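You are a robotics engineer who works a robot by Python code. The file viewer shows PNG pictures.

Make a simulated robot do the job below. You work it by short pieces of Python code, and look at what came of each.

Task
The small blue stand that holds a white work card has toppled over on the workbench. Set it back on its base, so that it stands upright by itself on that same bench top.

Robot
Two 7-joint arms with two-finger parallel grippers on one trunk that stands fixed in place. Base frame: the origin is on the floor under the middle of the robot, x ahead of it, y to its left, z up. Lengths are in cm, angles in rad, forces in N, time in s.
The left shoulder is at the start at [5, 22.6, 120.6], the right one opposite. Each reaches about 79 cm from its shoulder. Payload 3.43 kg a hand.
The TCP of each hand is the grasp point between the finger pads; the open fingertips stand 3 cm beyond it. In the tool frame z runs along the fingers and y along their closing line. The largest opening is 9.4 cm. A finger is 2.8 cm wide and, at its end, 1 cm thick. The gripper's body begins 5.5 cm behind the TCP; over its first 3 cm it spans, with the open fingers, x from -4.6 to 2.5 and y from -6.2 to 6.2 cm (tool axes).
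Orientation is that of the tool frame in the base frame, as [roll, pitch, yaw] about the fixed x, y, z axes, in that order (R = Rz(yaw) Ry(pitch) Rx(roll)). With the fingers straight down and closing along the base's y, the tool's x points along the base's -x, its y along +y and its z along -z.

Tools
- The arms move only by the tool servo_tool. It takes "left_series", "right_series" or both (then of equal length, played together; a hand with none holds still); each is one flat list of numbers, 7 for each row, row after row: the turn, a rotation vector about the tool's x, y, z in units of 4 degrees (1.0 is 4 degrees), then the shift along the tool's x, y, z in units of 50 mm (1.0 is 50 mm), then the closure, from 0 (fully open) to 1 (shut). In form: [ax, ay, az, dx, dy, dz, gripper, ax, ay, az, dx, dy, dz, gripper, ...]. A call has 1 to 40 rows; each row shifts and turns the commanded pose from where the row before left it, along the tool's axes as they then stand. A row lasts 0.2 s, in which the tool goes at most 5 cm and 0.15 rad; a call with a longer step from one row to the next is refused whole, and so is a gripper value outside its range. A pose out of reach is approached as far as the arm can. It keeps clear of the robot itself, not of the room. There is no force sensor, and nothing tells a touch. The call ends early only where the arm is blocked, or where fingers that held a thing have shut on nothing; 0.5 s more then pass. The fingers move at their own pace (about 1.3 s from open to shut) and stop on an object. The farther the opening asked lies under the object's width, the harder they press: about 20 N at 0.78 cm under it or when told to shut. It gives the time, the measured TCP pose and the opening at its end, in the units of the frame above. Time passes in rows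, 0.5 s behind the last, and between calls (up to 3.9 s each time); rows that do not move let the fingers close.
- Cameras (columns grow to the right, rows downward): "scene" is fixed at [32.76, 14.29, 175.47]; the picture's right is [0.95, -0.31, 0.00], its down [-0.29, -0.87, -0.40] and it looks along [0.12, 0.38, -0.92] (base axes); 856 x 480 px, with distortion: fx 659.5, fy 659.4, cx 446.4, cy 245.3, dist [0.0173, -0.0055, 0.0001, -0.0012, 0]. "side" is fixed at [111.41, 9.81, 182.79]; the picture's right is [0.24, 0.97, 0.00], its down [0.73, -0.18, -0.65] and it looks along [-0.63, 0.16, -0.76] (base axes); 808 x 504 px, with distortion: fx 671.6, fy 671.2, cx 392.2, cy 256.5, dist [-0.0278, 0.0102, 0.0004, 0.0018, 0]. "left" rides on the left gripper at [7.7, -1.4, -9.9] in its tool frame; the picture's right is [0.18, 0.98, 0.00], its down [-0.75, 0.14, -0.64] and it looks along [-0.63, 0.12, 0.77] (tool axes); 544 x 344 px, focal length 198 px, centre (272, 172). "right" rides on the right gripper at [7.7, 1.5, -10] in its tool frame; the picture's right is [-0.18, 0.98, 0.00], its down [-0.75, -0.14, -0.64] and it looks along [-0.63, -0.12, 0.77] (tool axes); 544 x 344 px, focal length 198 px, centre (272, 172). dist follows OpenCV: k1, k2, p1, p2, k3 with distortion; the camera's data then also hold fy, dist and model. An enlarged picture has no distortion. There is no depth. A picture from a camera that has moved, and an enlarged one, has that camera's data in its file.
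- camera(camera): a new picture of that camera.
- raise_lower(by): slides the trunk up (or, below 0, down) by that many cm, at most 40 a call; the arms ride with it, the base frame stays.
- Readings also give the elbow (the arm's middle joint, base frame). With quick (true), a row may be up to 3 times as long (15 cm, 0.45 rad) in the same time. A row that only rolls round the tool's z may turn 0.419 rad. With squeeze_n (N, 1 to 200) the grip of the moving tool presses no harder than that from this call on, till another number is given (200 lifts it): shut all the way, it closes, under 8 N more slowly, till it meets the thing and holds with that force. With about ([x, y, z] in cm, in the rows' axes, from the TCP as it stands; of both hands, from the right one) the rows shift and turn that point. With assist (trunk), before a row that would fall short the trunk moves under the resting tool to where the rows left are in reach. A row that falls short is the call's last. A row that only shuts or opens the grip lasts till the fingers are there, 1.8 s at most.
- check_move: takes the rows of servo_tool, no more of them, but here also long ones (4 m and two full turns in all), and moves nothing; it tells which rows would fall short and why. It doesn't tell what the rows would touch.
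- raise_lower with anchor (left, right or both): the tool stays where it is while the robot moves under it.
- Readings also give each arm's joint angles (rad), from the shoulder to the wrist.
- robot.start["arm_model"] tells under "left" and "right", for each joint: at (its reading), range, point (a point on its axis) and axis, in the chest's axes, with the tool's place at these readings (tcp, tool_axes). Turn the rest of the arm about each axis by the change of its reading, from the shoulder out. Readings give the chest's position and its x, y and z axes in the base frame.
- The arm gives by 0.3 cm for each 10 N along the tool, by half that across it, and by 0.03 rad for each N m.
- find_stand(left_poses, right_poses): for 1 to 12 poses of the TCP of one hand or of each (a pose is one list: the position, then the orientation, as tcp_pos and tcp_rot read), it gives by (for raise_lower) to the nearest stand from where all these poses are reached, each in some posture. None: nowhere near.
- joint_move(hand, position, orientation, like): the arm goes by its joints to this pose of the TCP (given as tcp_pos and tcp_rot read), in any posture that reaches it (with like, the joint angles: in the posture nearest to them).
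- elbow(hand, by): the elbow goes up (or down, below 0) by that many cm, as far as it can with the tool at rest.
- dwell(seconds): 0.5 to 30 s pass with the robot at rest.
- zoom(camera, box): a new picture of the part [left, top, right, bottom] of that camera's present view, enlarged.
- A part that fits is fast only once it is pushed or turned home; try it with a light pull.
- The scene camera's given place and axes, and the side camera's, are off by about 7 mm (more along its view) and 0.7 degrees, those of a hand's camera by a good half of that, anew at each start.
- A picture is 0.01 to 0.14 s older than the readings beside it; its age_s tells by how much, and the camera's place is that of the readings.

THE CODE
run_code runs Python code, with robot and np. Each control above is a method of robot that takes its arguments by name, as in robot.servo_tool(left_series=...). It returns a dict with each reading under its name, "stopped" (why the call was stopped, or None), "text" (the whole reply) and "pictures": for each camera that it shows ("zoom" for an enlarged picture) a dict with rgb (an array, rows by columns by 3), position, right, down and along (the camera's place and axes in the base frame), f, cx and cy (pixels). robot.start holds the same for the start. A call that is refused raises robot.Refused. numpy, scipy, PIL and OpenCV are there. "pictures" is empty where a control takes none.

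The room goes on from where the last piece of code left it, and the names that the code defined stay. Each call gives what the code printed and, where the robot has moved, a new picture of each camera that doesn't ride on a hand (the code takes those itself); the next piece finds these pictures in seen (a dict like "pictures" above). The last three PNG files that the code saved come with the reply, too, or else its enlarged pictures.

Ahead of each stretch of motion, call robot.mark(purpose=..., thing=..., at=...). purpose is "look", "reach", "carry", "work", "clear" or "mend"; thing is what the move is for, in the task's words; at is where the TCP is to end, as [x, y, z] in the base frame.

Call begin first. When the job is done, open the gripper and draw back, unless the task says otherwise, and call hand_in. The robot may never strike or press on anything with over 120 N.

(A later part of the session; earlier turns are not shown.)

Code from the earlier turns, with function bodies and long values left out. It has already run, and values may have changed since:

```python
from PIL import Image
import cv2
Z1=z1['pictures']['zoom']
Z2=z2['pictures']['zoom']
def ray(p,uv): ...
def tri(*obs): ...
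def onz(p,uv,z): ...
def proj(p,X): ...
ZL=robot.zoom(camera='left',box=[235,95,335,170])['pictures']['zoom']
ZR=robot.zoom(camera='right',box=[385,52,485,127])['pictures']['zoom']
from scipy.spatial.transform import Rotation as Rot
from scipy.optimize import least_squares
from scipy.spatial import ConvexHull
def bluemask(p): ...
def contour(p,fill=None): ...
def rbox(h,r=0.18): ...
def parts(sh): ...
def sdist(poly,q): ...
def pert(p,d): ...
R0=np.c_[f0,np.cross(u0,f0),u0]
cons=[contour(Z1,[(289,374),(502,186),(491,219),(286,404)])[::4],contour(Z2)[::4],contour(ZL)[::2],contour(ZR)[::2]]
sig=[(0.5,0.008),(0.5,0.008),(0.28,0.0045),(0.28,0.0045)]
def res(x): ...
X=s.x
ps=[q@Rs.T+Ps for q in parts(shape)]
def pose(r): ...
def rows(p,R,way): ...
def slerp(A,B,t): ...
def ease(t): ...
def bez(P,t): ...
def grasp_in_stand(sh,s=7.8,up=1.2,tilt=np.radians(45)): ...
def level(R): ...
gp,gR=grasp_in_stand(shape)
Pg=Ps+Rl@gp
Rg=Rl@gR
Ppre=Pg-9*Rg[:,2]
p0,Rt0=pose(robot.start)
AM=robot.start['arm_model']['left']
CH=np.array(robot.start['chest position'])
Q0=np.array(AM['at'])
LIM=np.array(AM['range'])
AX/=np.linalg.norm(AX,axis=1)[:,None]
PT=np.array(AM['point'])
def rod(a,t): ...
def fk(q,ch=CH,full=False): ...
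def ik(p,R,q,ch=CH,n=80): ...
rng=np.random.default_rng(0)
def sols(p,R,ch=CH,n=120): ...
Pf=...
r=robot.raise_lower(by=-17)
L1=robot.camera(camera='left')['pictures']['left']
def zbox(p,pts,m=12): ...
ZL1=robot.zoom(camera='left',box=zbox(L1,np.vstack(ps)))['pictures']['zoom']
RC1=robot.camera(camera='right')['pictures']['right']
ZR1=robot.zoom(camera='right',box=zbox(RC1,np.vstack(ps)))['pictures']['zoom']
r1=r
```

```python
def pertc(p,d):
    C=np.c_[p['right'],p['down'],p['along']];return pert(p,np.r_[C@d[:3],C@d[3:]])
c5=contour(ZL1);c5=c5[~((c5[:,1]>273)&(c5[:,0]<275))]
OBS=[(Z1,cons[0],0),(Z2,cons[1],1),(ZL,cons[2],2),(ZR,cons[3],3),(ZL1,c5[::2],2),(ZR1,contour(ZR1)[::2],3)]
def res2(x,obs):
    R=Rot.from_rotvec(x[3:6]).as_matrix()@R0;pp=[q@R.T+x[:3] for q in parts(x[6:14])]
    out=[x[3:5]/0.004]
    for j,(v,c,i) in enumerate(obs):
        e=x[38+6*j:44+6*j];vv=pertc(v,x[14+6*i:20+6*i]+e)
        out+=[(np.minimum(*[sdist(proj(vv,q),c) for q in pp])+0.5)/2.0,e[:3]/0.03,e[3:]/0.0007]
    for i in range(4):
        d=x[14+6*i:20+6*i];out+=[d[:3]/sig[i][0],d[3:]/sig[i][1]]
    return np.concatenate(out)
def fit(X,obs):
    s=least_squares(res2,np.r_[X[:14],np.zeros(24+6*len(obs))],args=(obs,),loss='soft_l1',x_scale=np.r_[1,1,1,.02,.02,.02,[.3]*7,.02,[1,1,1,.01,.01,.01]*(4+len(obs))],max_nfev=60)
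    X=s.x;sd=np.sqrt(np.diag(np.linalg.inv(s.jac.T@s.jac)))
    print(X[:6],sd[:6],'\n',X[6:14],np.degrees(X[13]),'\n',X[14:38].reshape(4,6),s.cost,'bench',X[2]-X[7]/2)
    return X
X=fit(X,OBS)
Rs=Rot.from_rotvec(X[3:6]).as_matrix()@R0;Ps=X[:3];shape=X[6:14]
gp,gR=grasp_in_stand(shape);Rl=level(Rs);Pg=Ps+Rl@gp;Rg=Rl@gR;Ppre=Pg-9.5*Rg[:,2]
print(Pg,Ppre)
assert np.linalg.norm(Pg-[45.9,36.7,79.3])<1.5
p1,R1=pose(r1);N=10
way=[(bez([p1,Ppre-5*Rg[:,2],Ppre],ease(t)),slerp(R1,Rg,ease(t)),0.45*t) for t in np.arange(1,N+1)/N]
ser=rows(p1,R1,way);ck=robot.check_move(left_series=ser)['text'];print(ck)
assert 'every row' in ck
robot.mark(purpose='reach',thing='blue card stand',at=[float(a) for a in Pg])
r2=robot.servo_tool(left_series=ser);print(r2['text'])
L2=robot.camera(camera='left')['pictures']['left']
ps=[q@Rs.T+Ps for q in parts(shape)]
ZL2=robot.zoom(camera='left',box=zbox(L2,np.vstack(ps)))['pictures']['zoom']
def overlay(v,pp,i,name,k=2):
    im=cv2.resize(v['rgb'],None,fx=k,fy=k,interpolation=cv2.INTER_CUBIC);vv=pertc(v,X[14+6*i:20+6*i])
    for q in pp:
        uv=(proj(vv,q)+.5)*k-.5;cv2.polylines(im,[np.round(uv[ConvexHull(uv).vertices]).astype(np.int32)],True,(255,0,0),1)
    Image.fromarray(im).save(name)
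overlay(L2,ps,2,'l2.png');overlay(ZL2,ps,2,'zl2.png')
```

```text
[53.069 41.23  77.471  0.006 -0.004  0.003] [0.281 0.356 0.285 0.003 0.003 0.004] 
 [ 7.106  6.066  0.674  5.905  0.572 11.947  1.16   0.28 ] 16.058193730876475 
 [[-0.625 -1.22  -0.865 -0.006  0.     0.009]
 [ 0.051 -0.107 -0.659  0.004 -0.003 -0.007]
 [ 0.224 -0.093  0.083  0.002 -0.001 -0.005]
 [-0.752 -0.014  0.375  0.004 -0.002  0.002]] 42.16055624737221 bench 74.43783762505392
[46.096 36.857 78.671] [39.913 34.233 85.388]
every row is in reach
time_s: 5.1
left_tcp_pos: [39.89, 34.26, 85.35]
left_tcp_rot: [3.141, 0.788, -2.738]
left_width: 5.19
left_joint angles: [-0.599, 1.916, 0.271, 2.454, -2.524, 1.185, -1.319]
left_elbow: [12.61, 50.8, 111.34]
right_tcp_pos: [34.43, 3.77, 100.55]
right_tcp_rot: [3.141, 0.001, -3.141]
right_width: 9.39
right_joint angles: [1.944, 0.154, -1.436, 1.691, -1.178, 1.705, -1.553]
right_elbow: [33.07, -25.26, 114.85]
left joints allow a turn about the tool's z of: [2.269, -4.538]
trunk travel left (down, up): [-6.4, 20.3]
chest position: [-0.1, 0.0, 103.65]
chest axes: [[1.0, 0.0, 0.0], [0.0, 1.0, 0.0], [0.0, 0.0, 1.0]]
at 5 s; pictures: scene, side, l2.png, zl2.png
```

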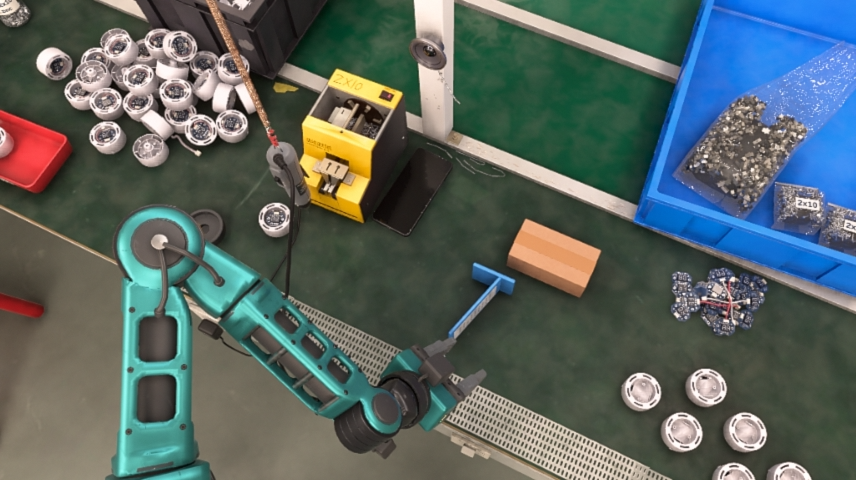

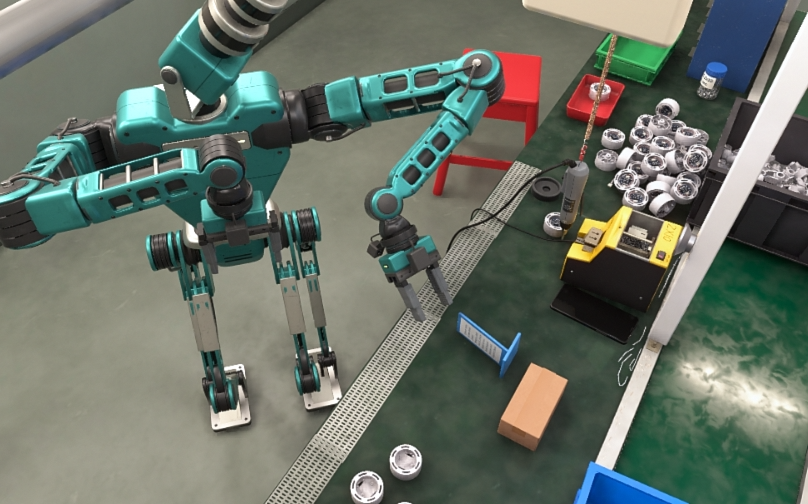

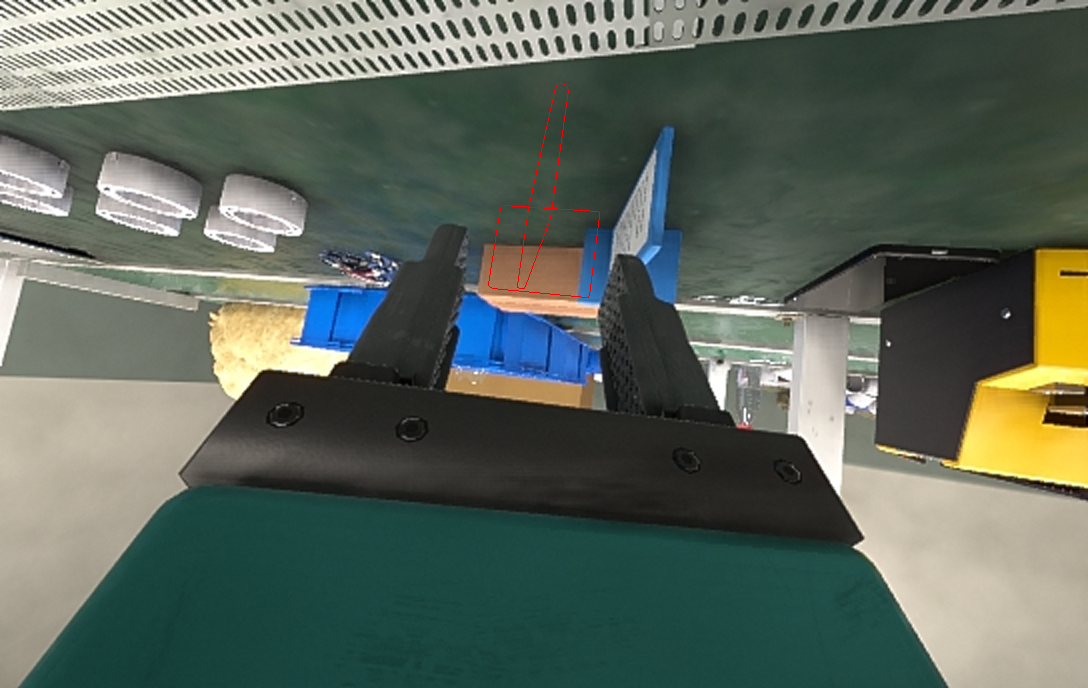

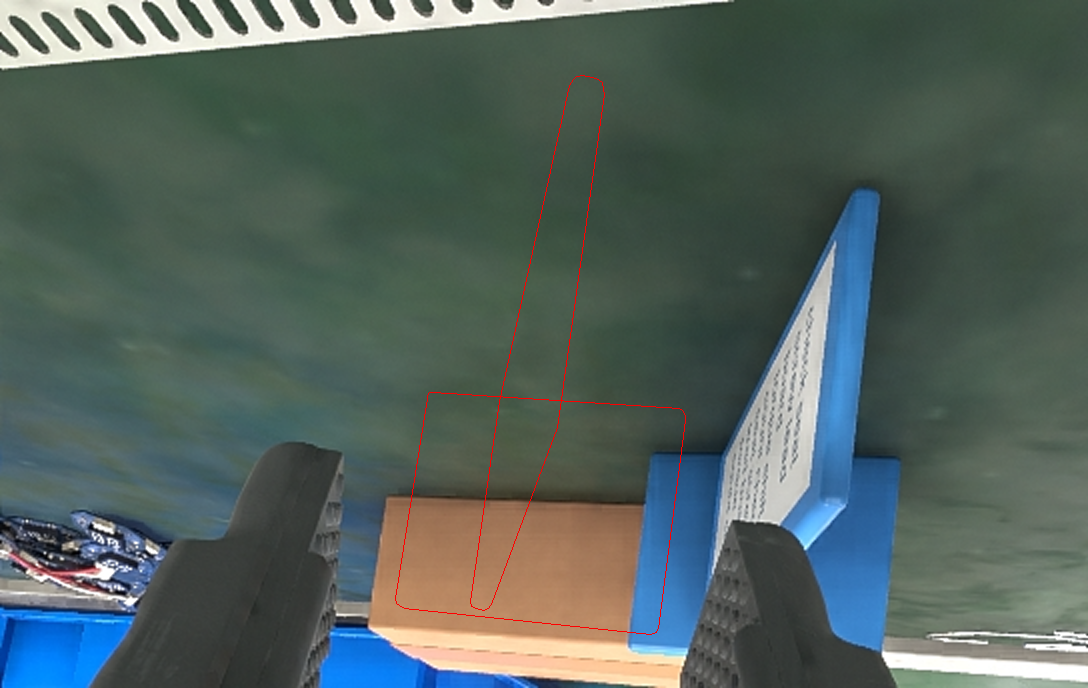

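```python
Z1b=robot.zoom(camera='scene',box=[418,245,548,355])['pictures']['zoom']
Z2b=robot.zoom(camera='side',box=[430,295,550,395])['pictures']['zoom']
RC2=robot.camera(camera='right')['pictures']['right']
ZR2=robot.zoom(camera='right',box=zbox(RC2,np.vstack(ps)+[-2,6,0]))['pictures']['zoom']
ZL2=robot.zoom(camera='left',box=[260,52,380,165])['pictures']['zoom']
ims=[cv2.resize(v['rgb'],(800,500)) for v in (Z1b,Z2b,ZL2,ZR2)]
Image.fromarray(np.vstack([np.hstack(ims[:2]),np.hstack(ims[2:])])).save('four.png')
Image.fromarray(Z1b['rgb']).save('a.png');Image.fromarray(ZL2['rgb']).save('b.png')
```

```text
at 5 s; pictures: four.png, a.png, b.png
```

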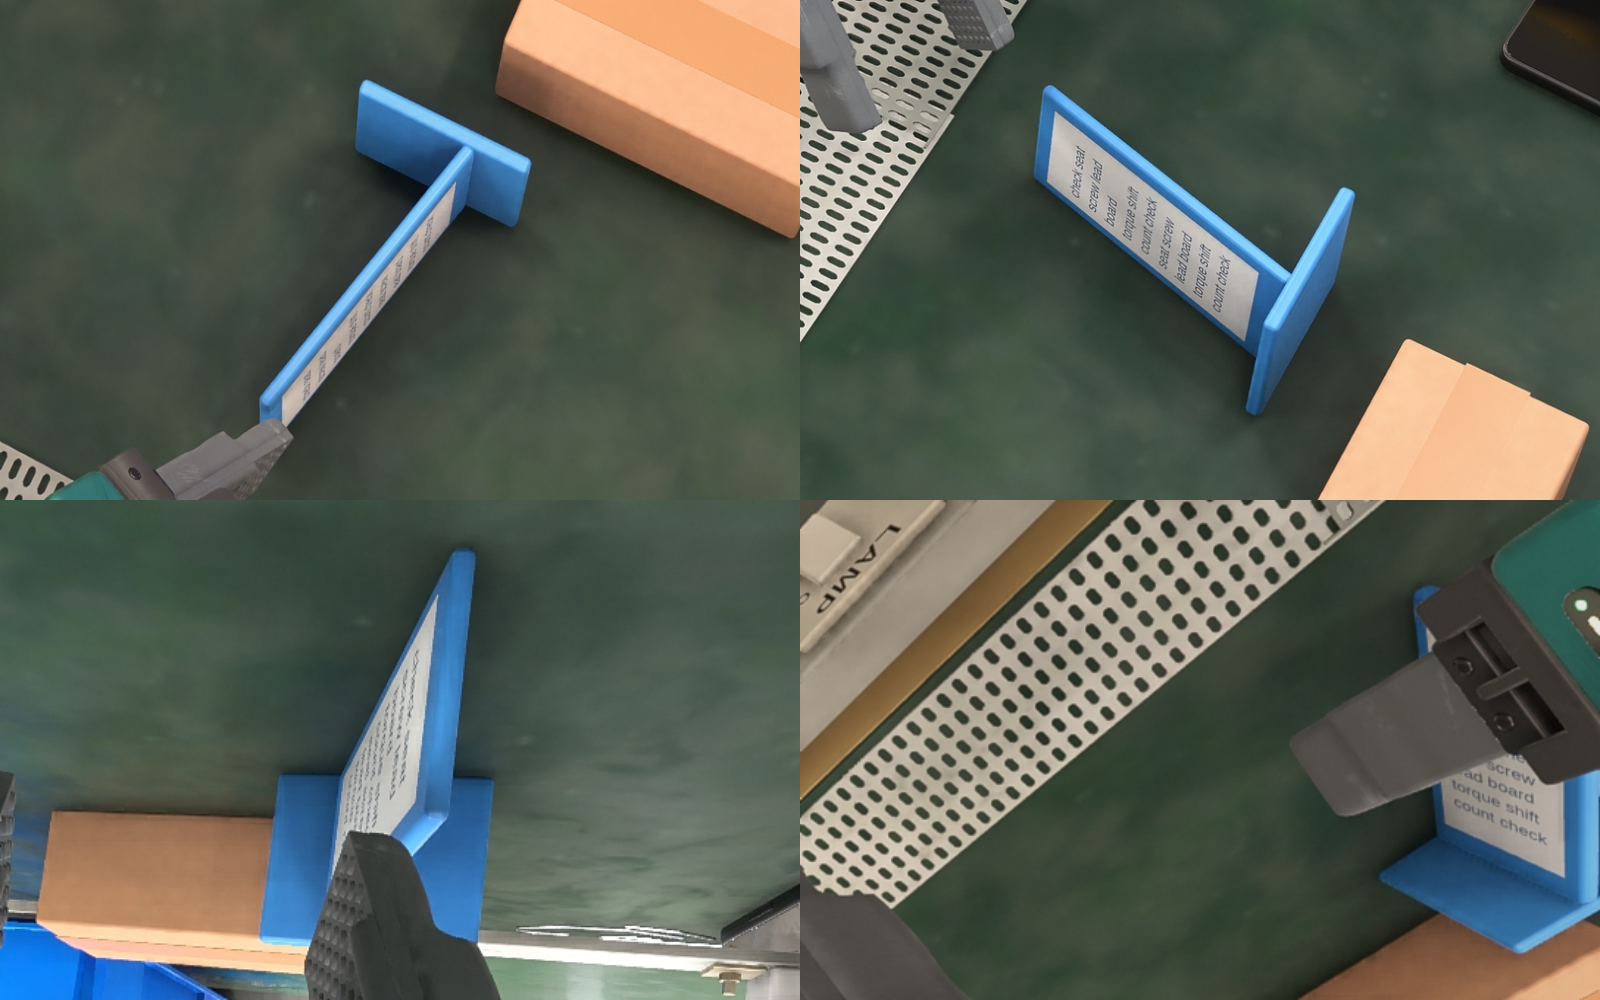

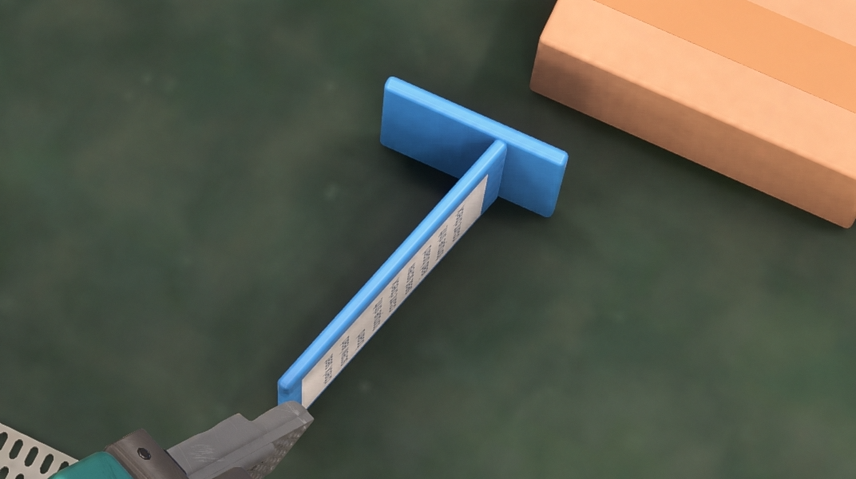

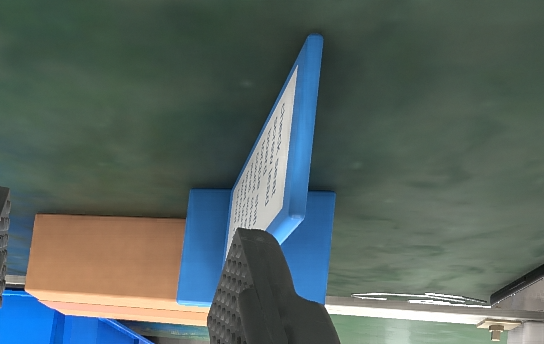

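```python
ca=contour(Z1b,[(303,378),(488,175),(481,213),(303,407)]);ca=ca[ca[:,1]<398][::4]
cb=contour(Z2b)[::4]
cc=contour(ZL2,[(297,66),(283,208),(265,230),(228,245),(233,192)])
cc=cc[~((cc[:,1]>222)&(cc[:,0]>206)&(cc[:,0]<324))&~((cc[:,1]>298)&(cc[:,0]>300))][::2]
OBS3=[o+(0,) for o in OBS]+[(Z1b,ca,0,1),(Z2b,cb,1,1),(ZL2,cc,2,1)]
def poses3(x):
    R=Rot.from_rotvec(x[3:6]).as_matrix()@R0
    return [(x[:3],R),(x[:3]+[x[38],x[39],0],Rot.from_rotvec([0,0,x[40]]).as_matrix()@R)]
def res3(x,obs):
    pa=parts(x[6:14]);PP=[[q@R.T+p for q in pa] for p,R in poses3(x)]
    out=[x[3:5]/0.004]
    for j,(v,c,i,k) in enumerate(obs):
        e=x[41+6*j:47+6*j];vv=pertc(v,x[14+6*i:20+6*i]+e*(i>1))
        out+=[(np.minimum(*[sdist(proj(vv,q),c) for q in PP[k]])+0.3)/2.0,e[:3]/0.04,e[3:]/0.001]
    for i in range(4):
        d=x[14+6*i:20+6*i];out+=[d[:3]/sig[i][0],d[3:]/sig[i][1]]
    return np.concatenate(out)
s=least_squares(res3,np.r_[X[:38],-2,6,0.1,np.zeros(6*len(OBS3))],args=(OBS3,),loss='soft_l1',x_scale=np.r_[1,1,1,.02,.02,.02,[.3]*7,.02,[1,1,1,.01,.01,.01]*4,1,1,.02,[1,1,1,.01,.01,.01]*len(OBS3)],max_nfev=50)
X=s.x;sd=np.sqrt(np.diag(np.linalg.inv(s.jac.T@s.jac)))
print(X[:6],sd[:6],'\n',X[6:14],np.degrees(X[13]),'\n',X[14:38].reshape(4,6),X[38:41],s.cost,'bench',X[2]-X[7]/2)
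Ps,Rs=poses3(X)[1];shape=X[6:14];ps=[q@Rs.T+Ps for q in parts(shape)]
gp,gR=grasp_in_stand(shape);Rl=level(Rs);Pg=Ps+Rl@gp;Rg=Rl@gR
p2,R2=pose(r2);print(Ps,Pg,'hand in grasp frame',Rg.T@(p2-Pg))
overlay(ZL2,ps,2,'a.png');overlay(Z1b,ps,0,'b.png',1);overlay(ZR2,ps,3,'c.png',1)
```

```text
[53.258 41.649 77.631  0.009 -0.005  0.002] [0.128 0.328 0.204 0.002 0.003 0.003] 
 [ 7.103  6.039  0.659  5.884  0.558 11.988  1.171  0.28 ] 16.061126452192237 
 [[-1.212 -1.515 -1.055 -0.004  0.006  0.006]
 [ 0.181  0.065 -1.098  0.006 -0.001 -0.008]
 [ 0.452  0.142 -0.041  0.001  0.001 -0.001]
 [-0.505 -0.016  0.361  0.003  0.     0.006]] [-2.05   6.27   0.118] 143.63680882663516 bench 74.61121408092797
[51.209 47.919 77.631] [44.811 42.767 78.831] hand in grasp frame [  1.392  -4.954 -10.612]
at 5 s; pictures: a.png, b.png, c.png
```

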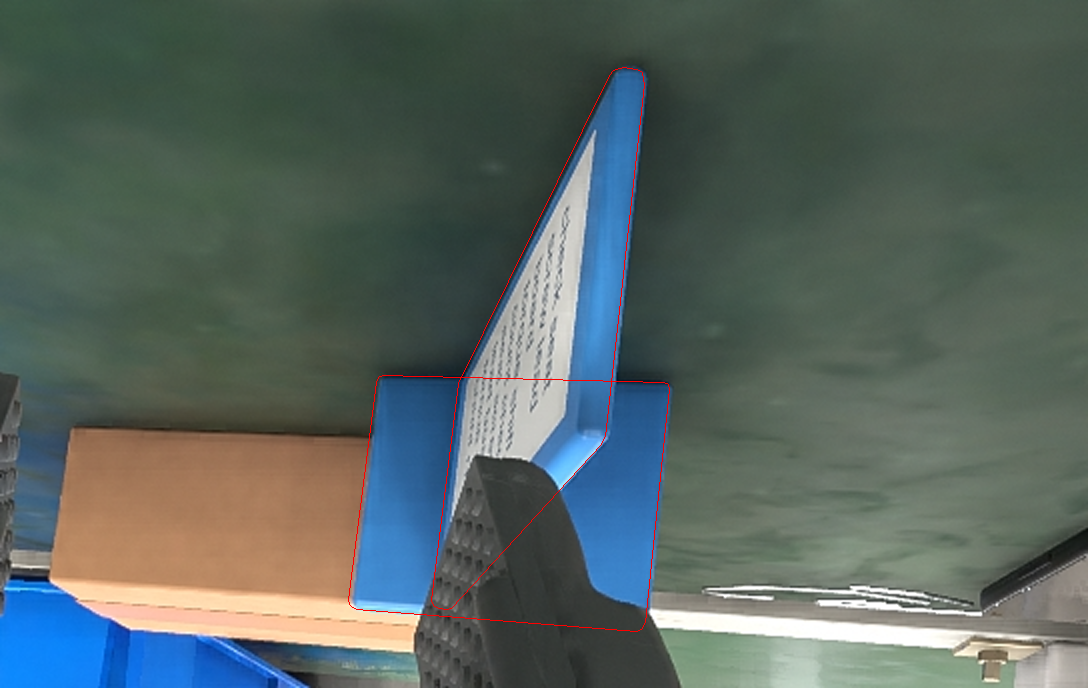

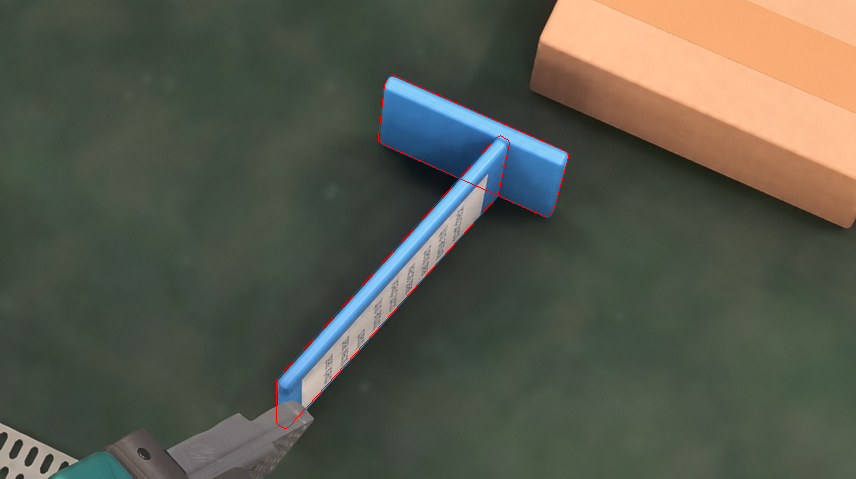

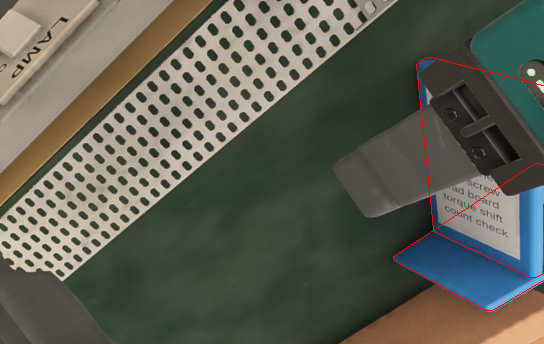

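```python
# check the camera's sideways offset on the two fingertips
vv=pertc(L2,X[26:32])
for uv in ((466/2,226/2),(617/2,255/2)):
    o,d=ray(vv,uv);o=R2.T@(o-p2);d=R2.T@d;print('tip',o+d*(3-o[2])/d[2])
N=10;z=Rg[:,2]
way=[(bez([p2,Pg-10.2*z,Pg-9*z,Pg-5*z,Pg],ease(t)),slerp(R2,Rg,ease(t*1.7)),0.45) for t in np.arange(1,N+1)/N]
for w in way:print(Rg.T@(w[0]-Pg),round(w[0][2]-3.1,1))
Rf=Rot.from_euler('z',25,degrees=True).as_matrix();Pf=np.array([48,41,74.6]);Pp=Pf+Rf@gp;Rp=Rf@gR
more=[(Pg+[0,0,5],Rg,.45),((Pg+Pp)/2+[0,0,7],slerp(Rg,Rp,.5),.45),(Pp+[0,0,3],Rp,.45),(Pp,Rp,.45),(Pp-10*Rp[:,2],Rp,.45)]
ck=robot.check_move(left_series=rows(p2,R2,way+more))['text'];print(ck);assert 'every row' in ck
robot.mark(purpose='reach',thing='blue card stand',at=[float(a) for a in Pg])
r3=robot.servo_tool(left_series=rows(p2,R2,way));print(r3['text'])
L3=robot.camera(camera='left')['pictures']['left'];overlay(L3,ps,2,'a.png')
Z2c=robot.zoom(camera='side',box=[415,280,550,395])['pictures']['zoom'];overlay(Z2c,ps,1,'b.png',1)
Z1c=robot.zoom(camera='scene',box=[410,245,548,375])['pictures']['zoom'];overlay(Z1c,ps,0,'c.png',1)
```

```text
tip [ 1.797 -2.442  3.   ]
tip [1.705 2.956 3.   ]
[  1.261  -4.487 -10.568] 82.3
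[  0.932  -3.316 -10.405] 82.4
[  0.553  -1.968 -10.008] 82.4
[ 0.256 -0.909 -9.201] 82.1
[ 0.087 -0.31  -7.838] 81.2
[ 0.02  -0.071 -5.951] 79.9
[ 0.003 -0.009 -3.811] 78.4
[ 0.    -0.    -1.849] 77.0
[ 0.    -0.    -0.486] 76.1
[0. 0. 0.] 75.7
every row is in reach
time_s: 7.5
left_tcp_pos: [44.8, 42.69, 78.66]
left_tcp_rot: [-3.138, 0.785, -2.625]
left_width: 5.19
left_joint angles: [-0.841, 1.925, 0.274, 2.098, -2.653, 0.939, -1.257]
left_elbow: [14.69, 50.81, 109.75]
right_tcp_pos: [34.42, 3.79, 100.54]
right_tcp_rot: [3.141, 0.001, -3.141]
right_width: 9.39
right_joint angles: [1.943, 0.154, -1.438, 1.693, -1.178, 1.705, -1.553]
right_elbow: [33.08, -25.31, 114.74]
left joints allow a turn about the tool's z of: [2.443, -4.363]
trunk travel left (down, up): [-6.4, 20.3]
chest position: [0.11, 0.0, 103.81]
chest axes: [[1.0, 0.0, 0.0], [0.0, 1.0, 0.0], [0.0, 0.0, 1.0]]
at 8 s; pictures: scene, side, a.png, b.png, c.png
```

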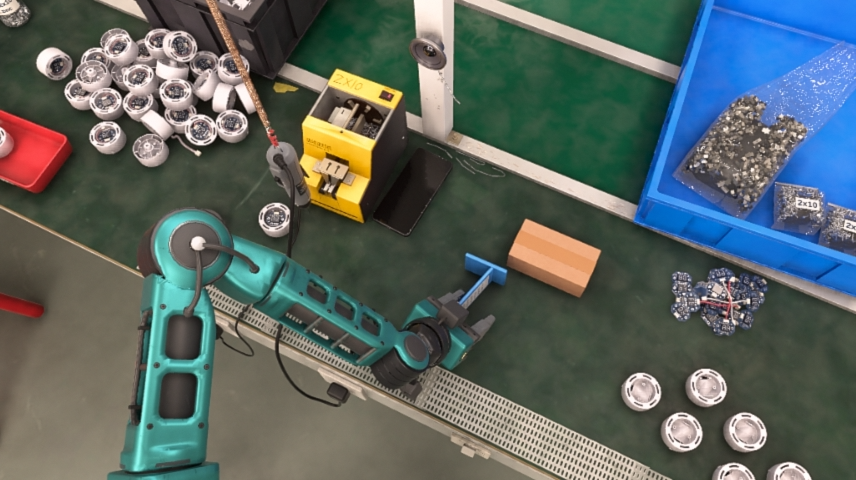

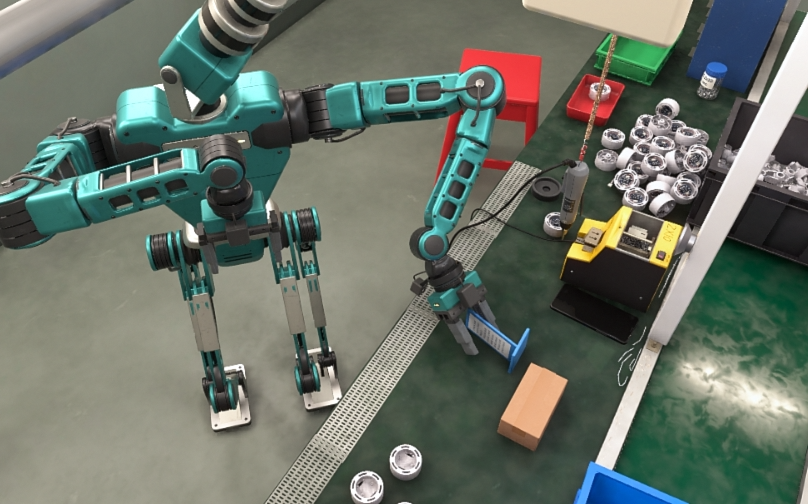

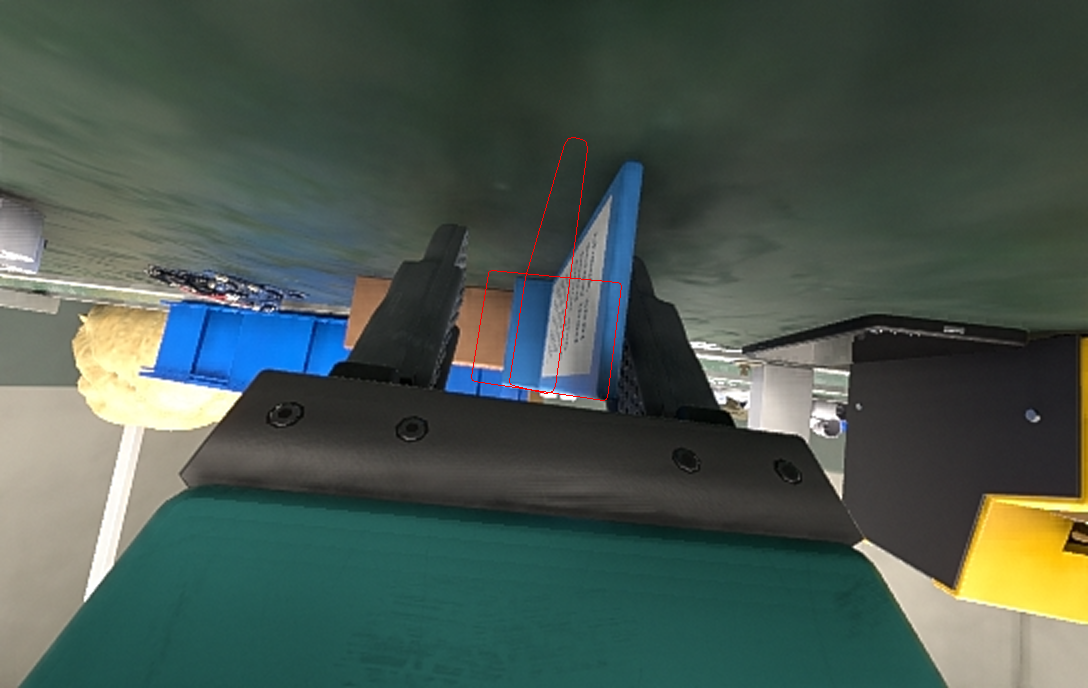

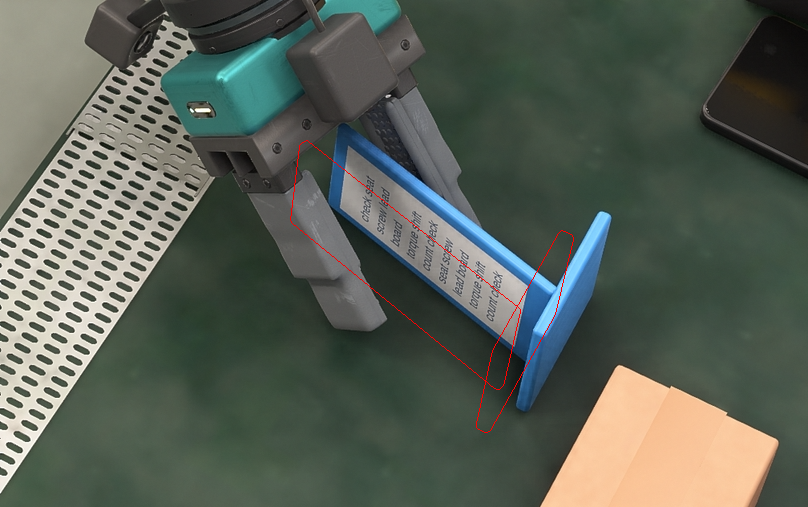

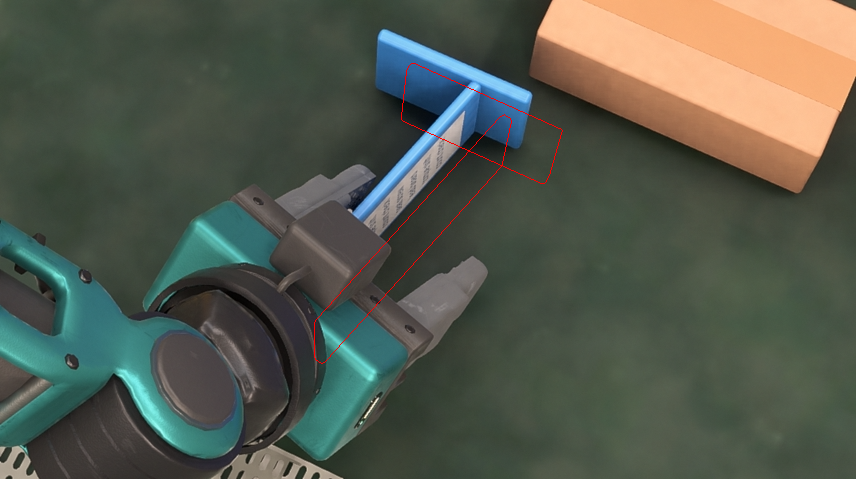

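```python
def fitplanar(P,R,obs,x0=(0,0,0)):
    pa=parts(shape)
    def f(x):
        RR=Rot.from_rotvec([0,0,x[2]]).as_matrix()@R;pp=[q@RR.T+P+[x[0],x[1],0] for q in pa]
        return np.concatenate([(np.minimum(*[sdist(proj(pertc(v,X[14+6*i:20+6*i]),q),c) for q in pp])+.3)/2 for v,c,i in obs])
    s=least_squares(f,x0,loss='soft_l1',x_scale=[1,1,.1]);s=least_squares(f,s.x,loss='cauchy',x_scale=[1,1,.1]);x=s.x;print(x,s.cost)
    return P+[x[0],x[1],0],Rot.from_rotvec([0,0,x[2]]).as_matrix()@R
rd=robot.dwell(seconds=0.5);print(rd['time_s'])
Z2d=robot.zoom(camera='side',box=[415,280,550,395])['pictures']['zoom']
Z1d=robot.zoom(camera='scene',box=[410,245,548,375])['pictures']['zoom']
L4=robot.camera(camera='left')['pictures']['left']
for a,b in ((Z1c,Z2c),(Z1d,Z2d)):
    c1=contour(a);c1=c1[(c1[:,1]<108)|(c1[:,0]>475)]
    Pn,Rn=fitplanar(Ps,Rs,[(b,contour(b)[::3],1),(a,c1[::3],0)],(-.7,2,0.03))
pn=[q@Rn.T+Pn for q in parts(shape)]
overlay(L4,pn,2,'a.png');overlay(Z2d,pn,1,'b.png',1);overlay(Z1d,pn,0,'c.png',1)
p3,R3=pose(rd);Rl=level(Rn);Pg2=Pn+Rl@gp;Rg2=Rl@gR
print(Pn,Pg2,R3.T@(Pg2-p3),np.degrees(Rot.from_matrix(Rg2@R3.T).as_rotvec()))
```

```text
8.0
[-0.586  1.958  0.004] 11.456615380522802
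[-0.584  1.956  0.003] 11.196983004849082
[50.625 49.876 77.631] [44.245 44.702 78.831] [-0.492  2.003  0.244] [0.103 0.032 0.612]
at 8 s; pictures: scene, side, a.png, b.png, c.png
```

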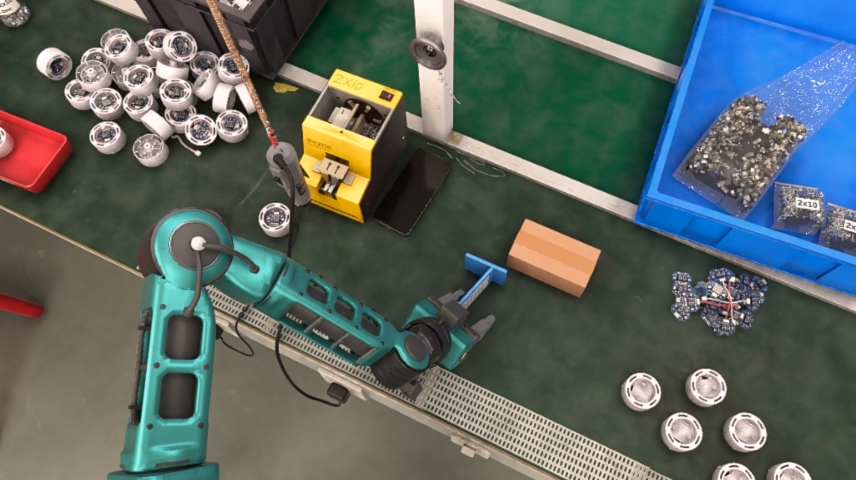

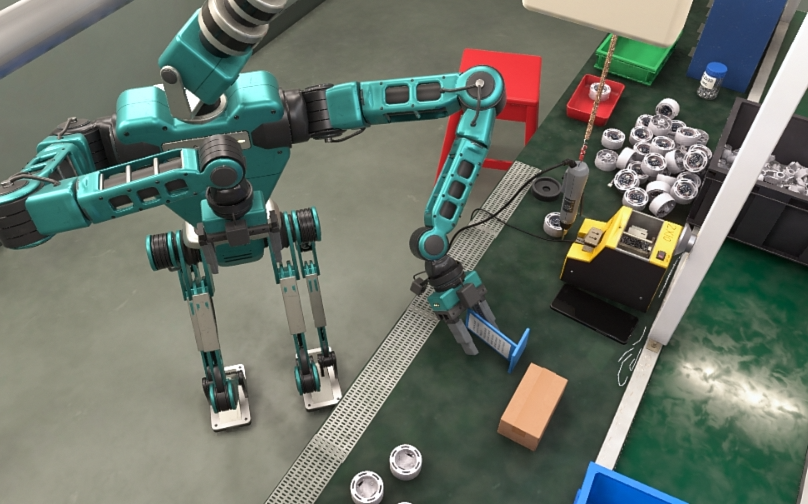

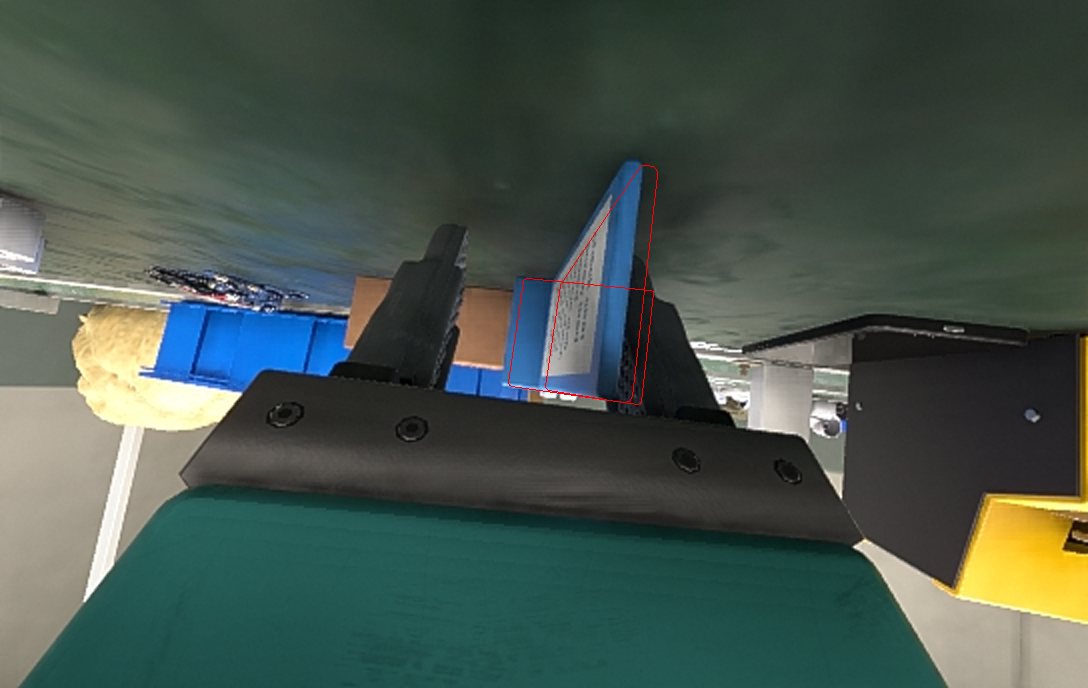

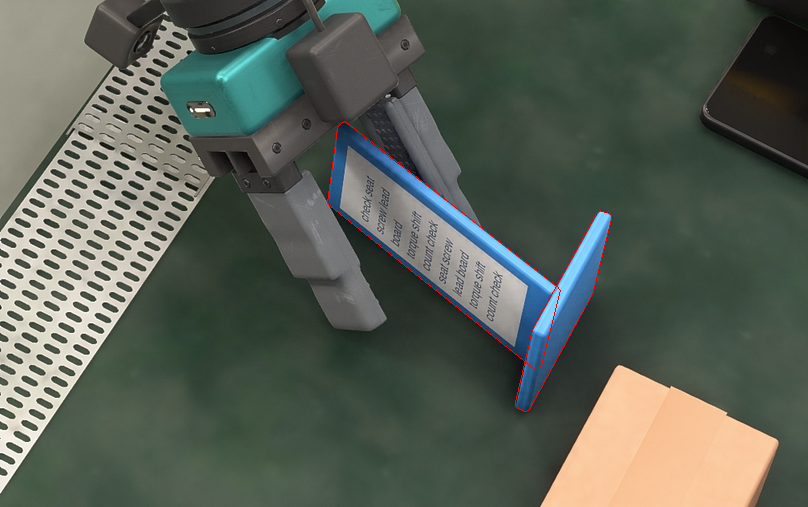

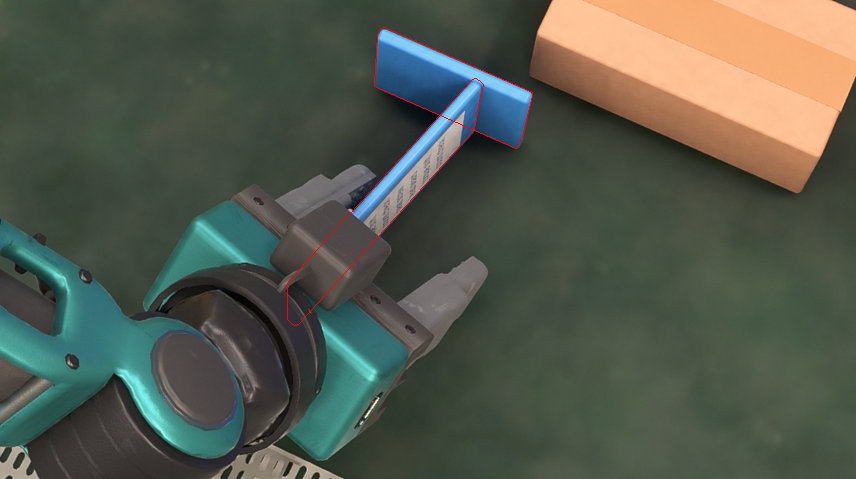

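```python
Pc=p3+R3@np.array([-0.15,1.3,0.0])
robot.mark(purpose='reach',thing='blue card stand',at=[float(a) for a in Pc])
way=[((p3+Pc)/2,R3,0.52),(Pc,R3,0.66)]
r4=robot.servo_tool(left_series=rows(p3,R3,way)+[0,0,0,0,0,0,1]);print(r4['text'])
L5=robot.camera(camera='left')['pictures']['left']
ZL5=robot.zoom(camera='left',box=[200,55,350,215])['pictures']['zoom']
Z2e=robot.zoom(camera='side',box=[415,280,550,395])['pictures']['zoom']
Z1e=robot.zoom(camera='scene',box=[410,245,548,375])['pictures']['zoom']
overlay(ZL5,pn,2,'a.png');overlay(Z2e,pn,1,'b.png',1);overlay(Z1e,pn,0,'c.png',1)
```

```text
time_s: 9.5
left_tcp_pos: [44.29, 43.94, 78.83]
left_tcp_rot: [-3.137, 0.785, -2.618]
left_width: 0.88
left_joint angles: [-0.778, 1.869, 0.223, 2.098, -2.655, 0.932, -1.309]
left_elbow: [12.95, 51.61, 108.64]
right_tcp_pos: [34.42, 3.79, 100.54]
right_tcp_rot: [3.141, 0.001, -3.141]
right_width: 9.39
right_joint angles: [1.943, 0.154, -1.438, 1.693, -1.178, 1.705, -1.553]
right_elbow: [33.08, -25.31, 114.74]
left joints allow a turn about the tool's z of: [2.443, -4.538]
trunk travel left (down, up): [-6.4, 20.3]
chest position: [0.11, 0.0, 103.8]
chest axes: [[1.0, 0.0, 0.0], [0.0, 1.0, 0.0], [0.0, 0.0, 1.0]]
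at 10 s; pictures: scene, side, a.png, b.png, c.png
```

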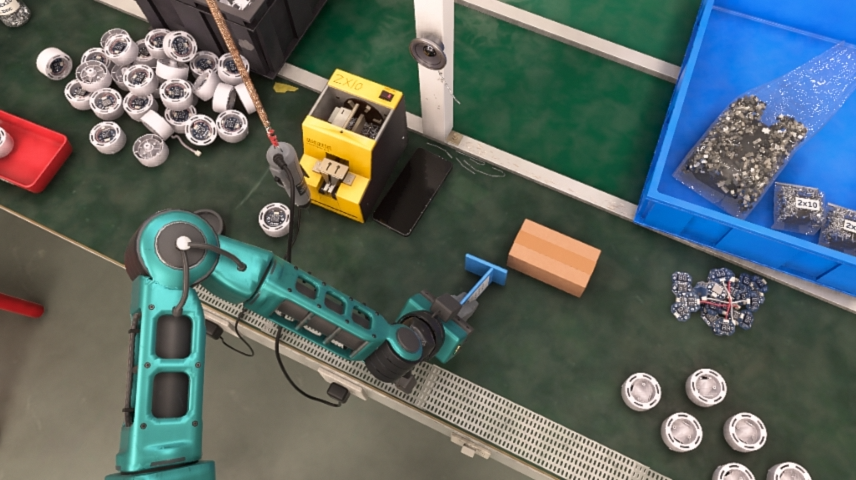

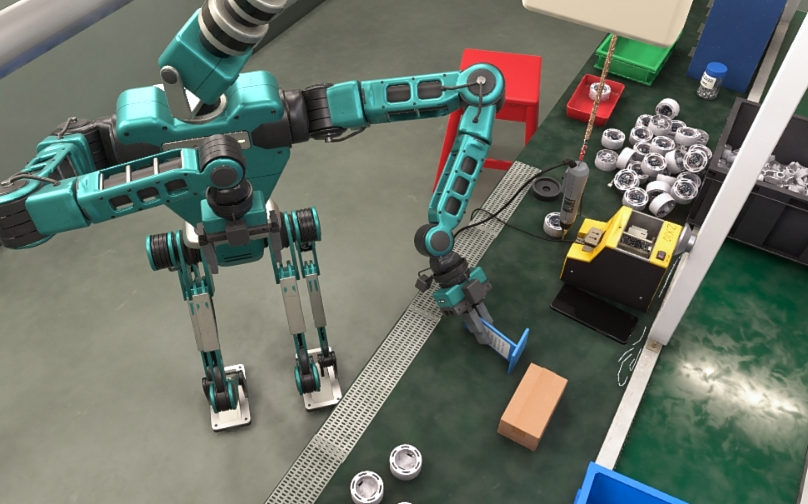

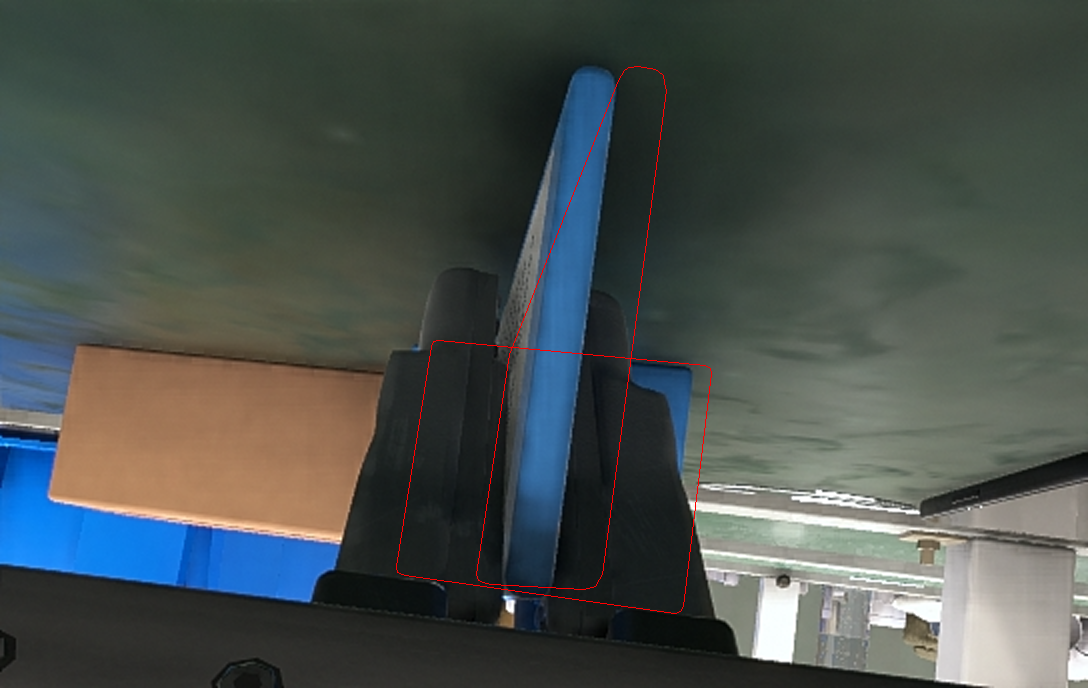

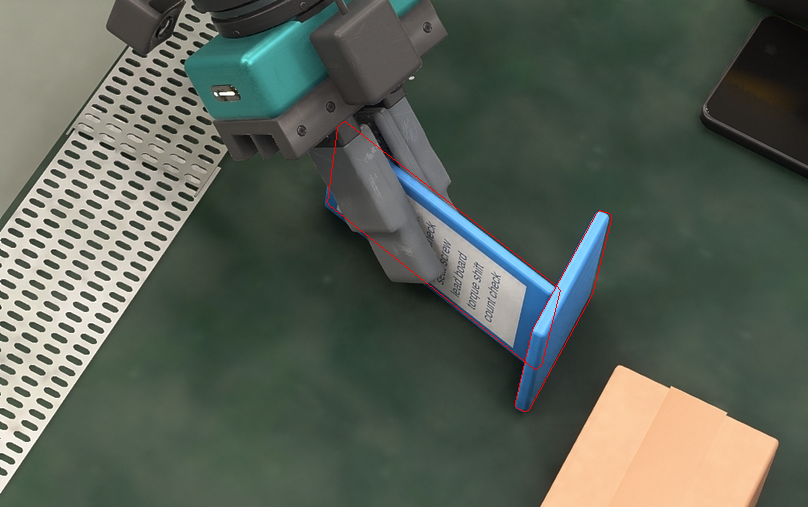

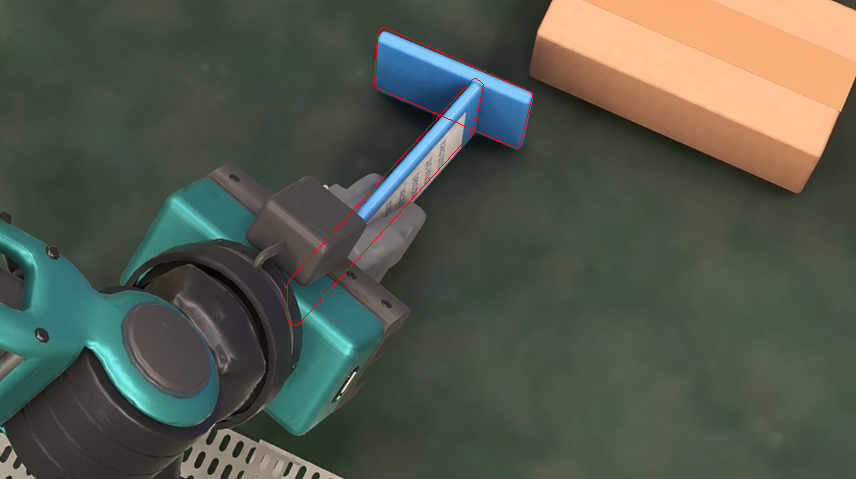

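```python
ce1=contour(Z1e);ce1=ce1[(ce1[:,1]<108)|(ce1[:,0]>475)][::3]
cd1=contour(Z1d);cd1=cd1[(cd1[:,1]<108)|(cd1[:,0]>475)][::3]
ce2=contour(Z2e,[(414,200),(527,285),(516,346),(440,278)]);ce2=ce2[ce2[:,0]>448][::3]
c55=contour(ZL5);c55=c55[(c55[:,1]<68)|((c55[:,0]>302-(c55[:,1]-40)*0.125)&(c55[:,1]<270))][::3]
c55=np.vstack([c55,np.array([(640,364),(660,366),(685,369),(691,380),(688,420),(683,465),(530,207),(515,268),(530,598),(520,597),(540,599)])/2-.25])
c44=np.array([(516,277),(530,278),(550,280),(513,300),(510,340),(506,378),(560,275),(590,222),(623,166),(633,161),(643,168),(635,240),(622,320),(612,385)])/2-.25
OB=[o+(0,) for o in OBS]+[(ZL2,cc,2,1),(Z1d,cd1,0,2),(Z2d,contour(Z2d)[::4],1,2),(L4,np.repeat(c44,4,0),2,2),(Z1e,ce1,0,3),(Z2e,ce2,1,3),(ZL5,c55,2,3)]
p4,R4=pose(r4)
def poses4(x):
    R=Rot.from_rotvec(x[3:6]).as_matrix()@R0
    return [(x[:3],R)]+[(x[:3]+[d[0],d[1],0],Rot.from_rotvec([0,0,d[2]]).as_matrix()@R) for d in x[38:47].reshape(3,3)]
def res4(x,obs):
    pa=parts(x[6:14]);PO=poses4(x);PP=[[q@R.T+p for q in pa] for p,R in PO]
    g,_=grasp_in_stand(x[6:14])
    out=[x[3:5]/0.004,[(PO[3][0]+PO[3][1]@g-p4)@R4[:,1]/0.07]]
    for j,(v,c,i,k) in enumerate(obs):
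        e=x[47+6*j:53+6*j];vv=pertc(v,x[14+6*i:20+6*i]+e*(i>1))
        out+=[(np.minimum(*[sdist(proj(vv,q),c) for q in PP[k]])+0.3)/2.0,e[:3]/0.04,e[3:]/0.001]
    for i in range(4):
        d=x[14+6*i:20+6*i];out+=[d[:3]/sig[i][0],d[3:]/sig[i][1]]
    return np.concatenate(out)
s=least_squares(res4,np.r_[X[:41],-2.63,8.2,.12,-2.6,8.2,.13,np.zeros(6*len(OB))],args=(OB,),loss='soft_l1',x_scale=np.r_[1,1,1,.02,.02,.02,[.3]*7,.02,[1,1,1,.01,.01,.01]*4,[1,1,.02]*3,[1,1,1,.01,.01,.01]*len(OB)],max_nfev=25)
X=s.x;sd=np.sqrt(np.diag(np.linalg.inv(s.jac.T@s.jac)))
print(X[:6],sd[:6],'\n',X[6:14],np.degrees(X[13]),'\n',X[14:38].reshape(4,6),X[38:47],s.cost,'bench',X[2]-X[7]/2)
shape=X[6:14];Ph,Rh=poses4(X)[3];BZ=X[2]-X[7]/2
gp=Rh.T@(p4-Ph);gR=Rh.T@R4;print(gp,'\n',gR,'\n',grasp_in_stand(shape))
pn=[q@Rh.T+Ph for q in parts(shape)]
overlay(ZL5,pn,2,'a.png')
```

```text
[53.618 41.215 78.108  0.007 -0.006 -0.004] [0.112 0.104 0.187 0.002 0.003 0.003] 
 [ 7.072  5.962  0.677  5.866  0.553 11.933  1.157  0.28 ] 16.016331924055976 
 [[-0.398 -1.118 -1.374 -0.     0.004  0.014]
 [-0.159 -0.655 -1.248  0.     0.    -0.001]
 [ 0.238  0.64   0.005  0.002 -0.003  0.001]
 [-0.513  0.292  0.269  0.001 -0.004  0.01 ]] [-2.242  6.585  0.119 -2.55   8.21   0.122 -2.574  8.154  0.127] 709.1916145152312 bench 75.12713591926251
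[-1.082  0.799  8.591] 
 [[-0.193 -0.961  0.2  ]
 [-0.701 -0.007 -0.713]
 [ 0.687 -0.278 -0.672]] 
 (array([-0.995,  1.2  ,  8.174]), array([[-0.195, -0.961,  0.195],
       [-0.707,  0.   , -0.707],
       [ 0.68 , -0.276, -0.68 ]]))
at 10 s; pictures: a.png
```

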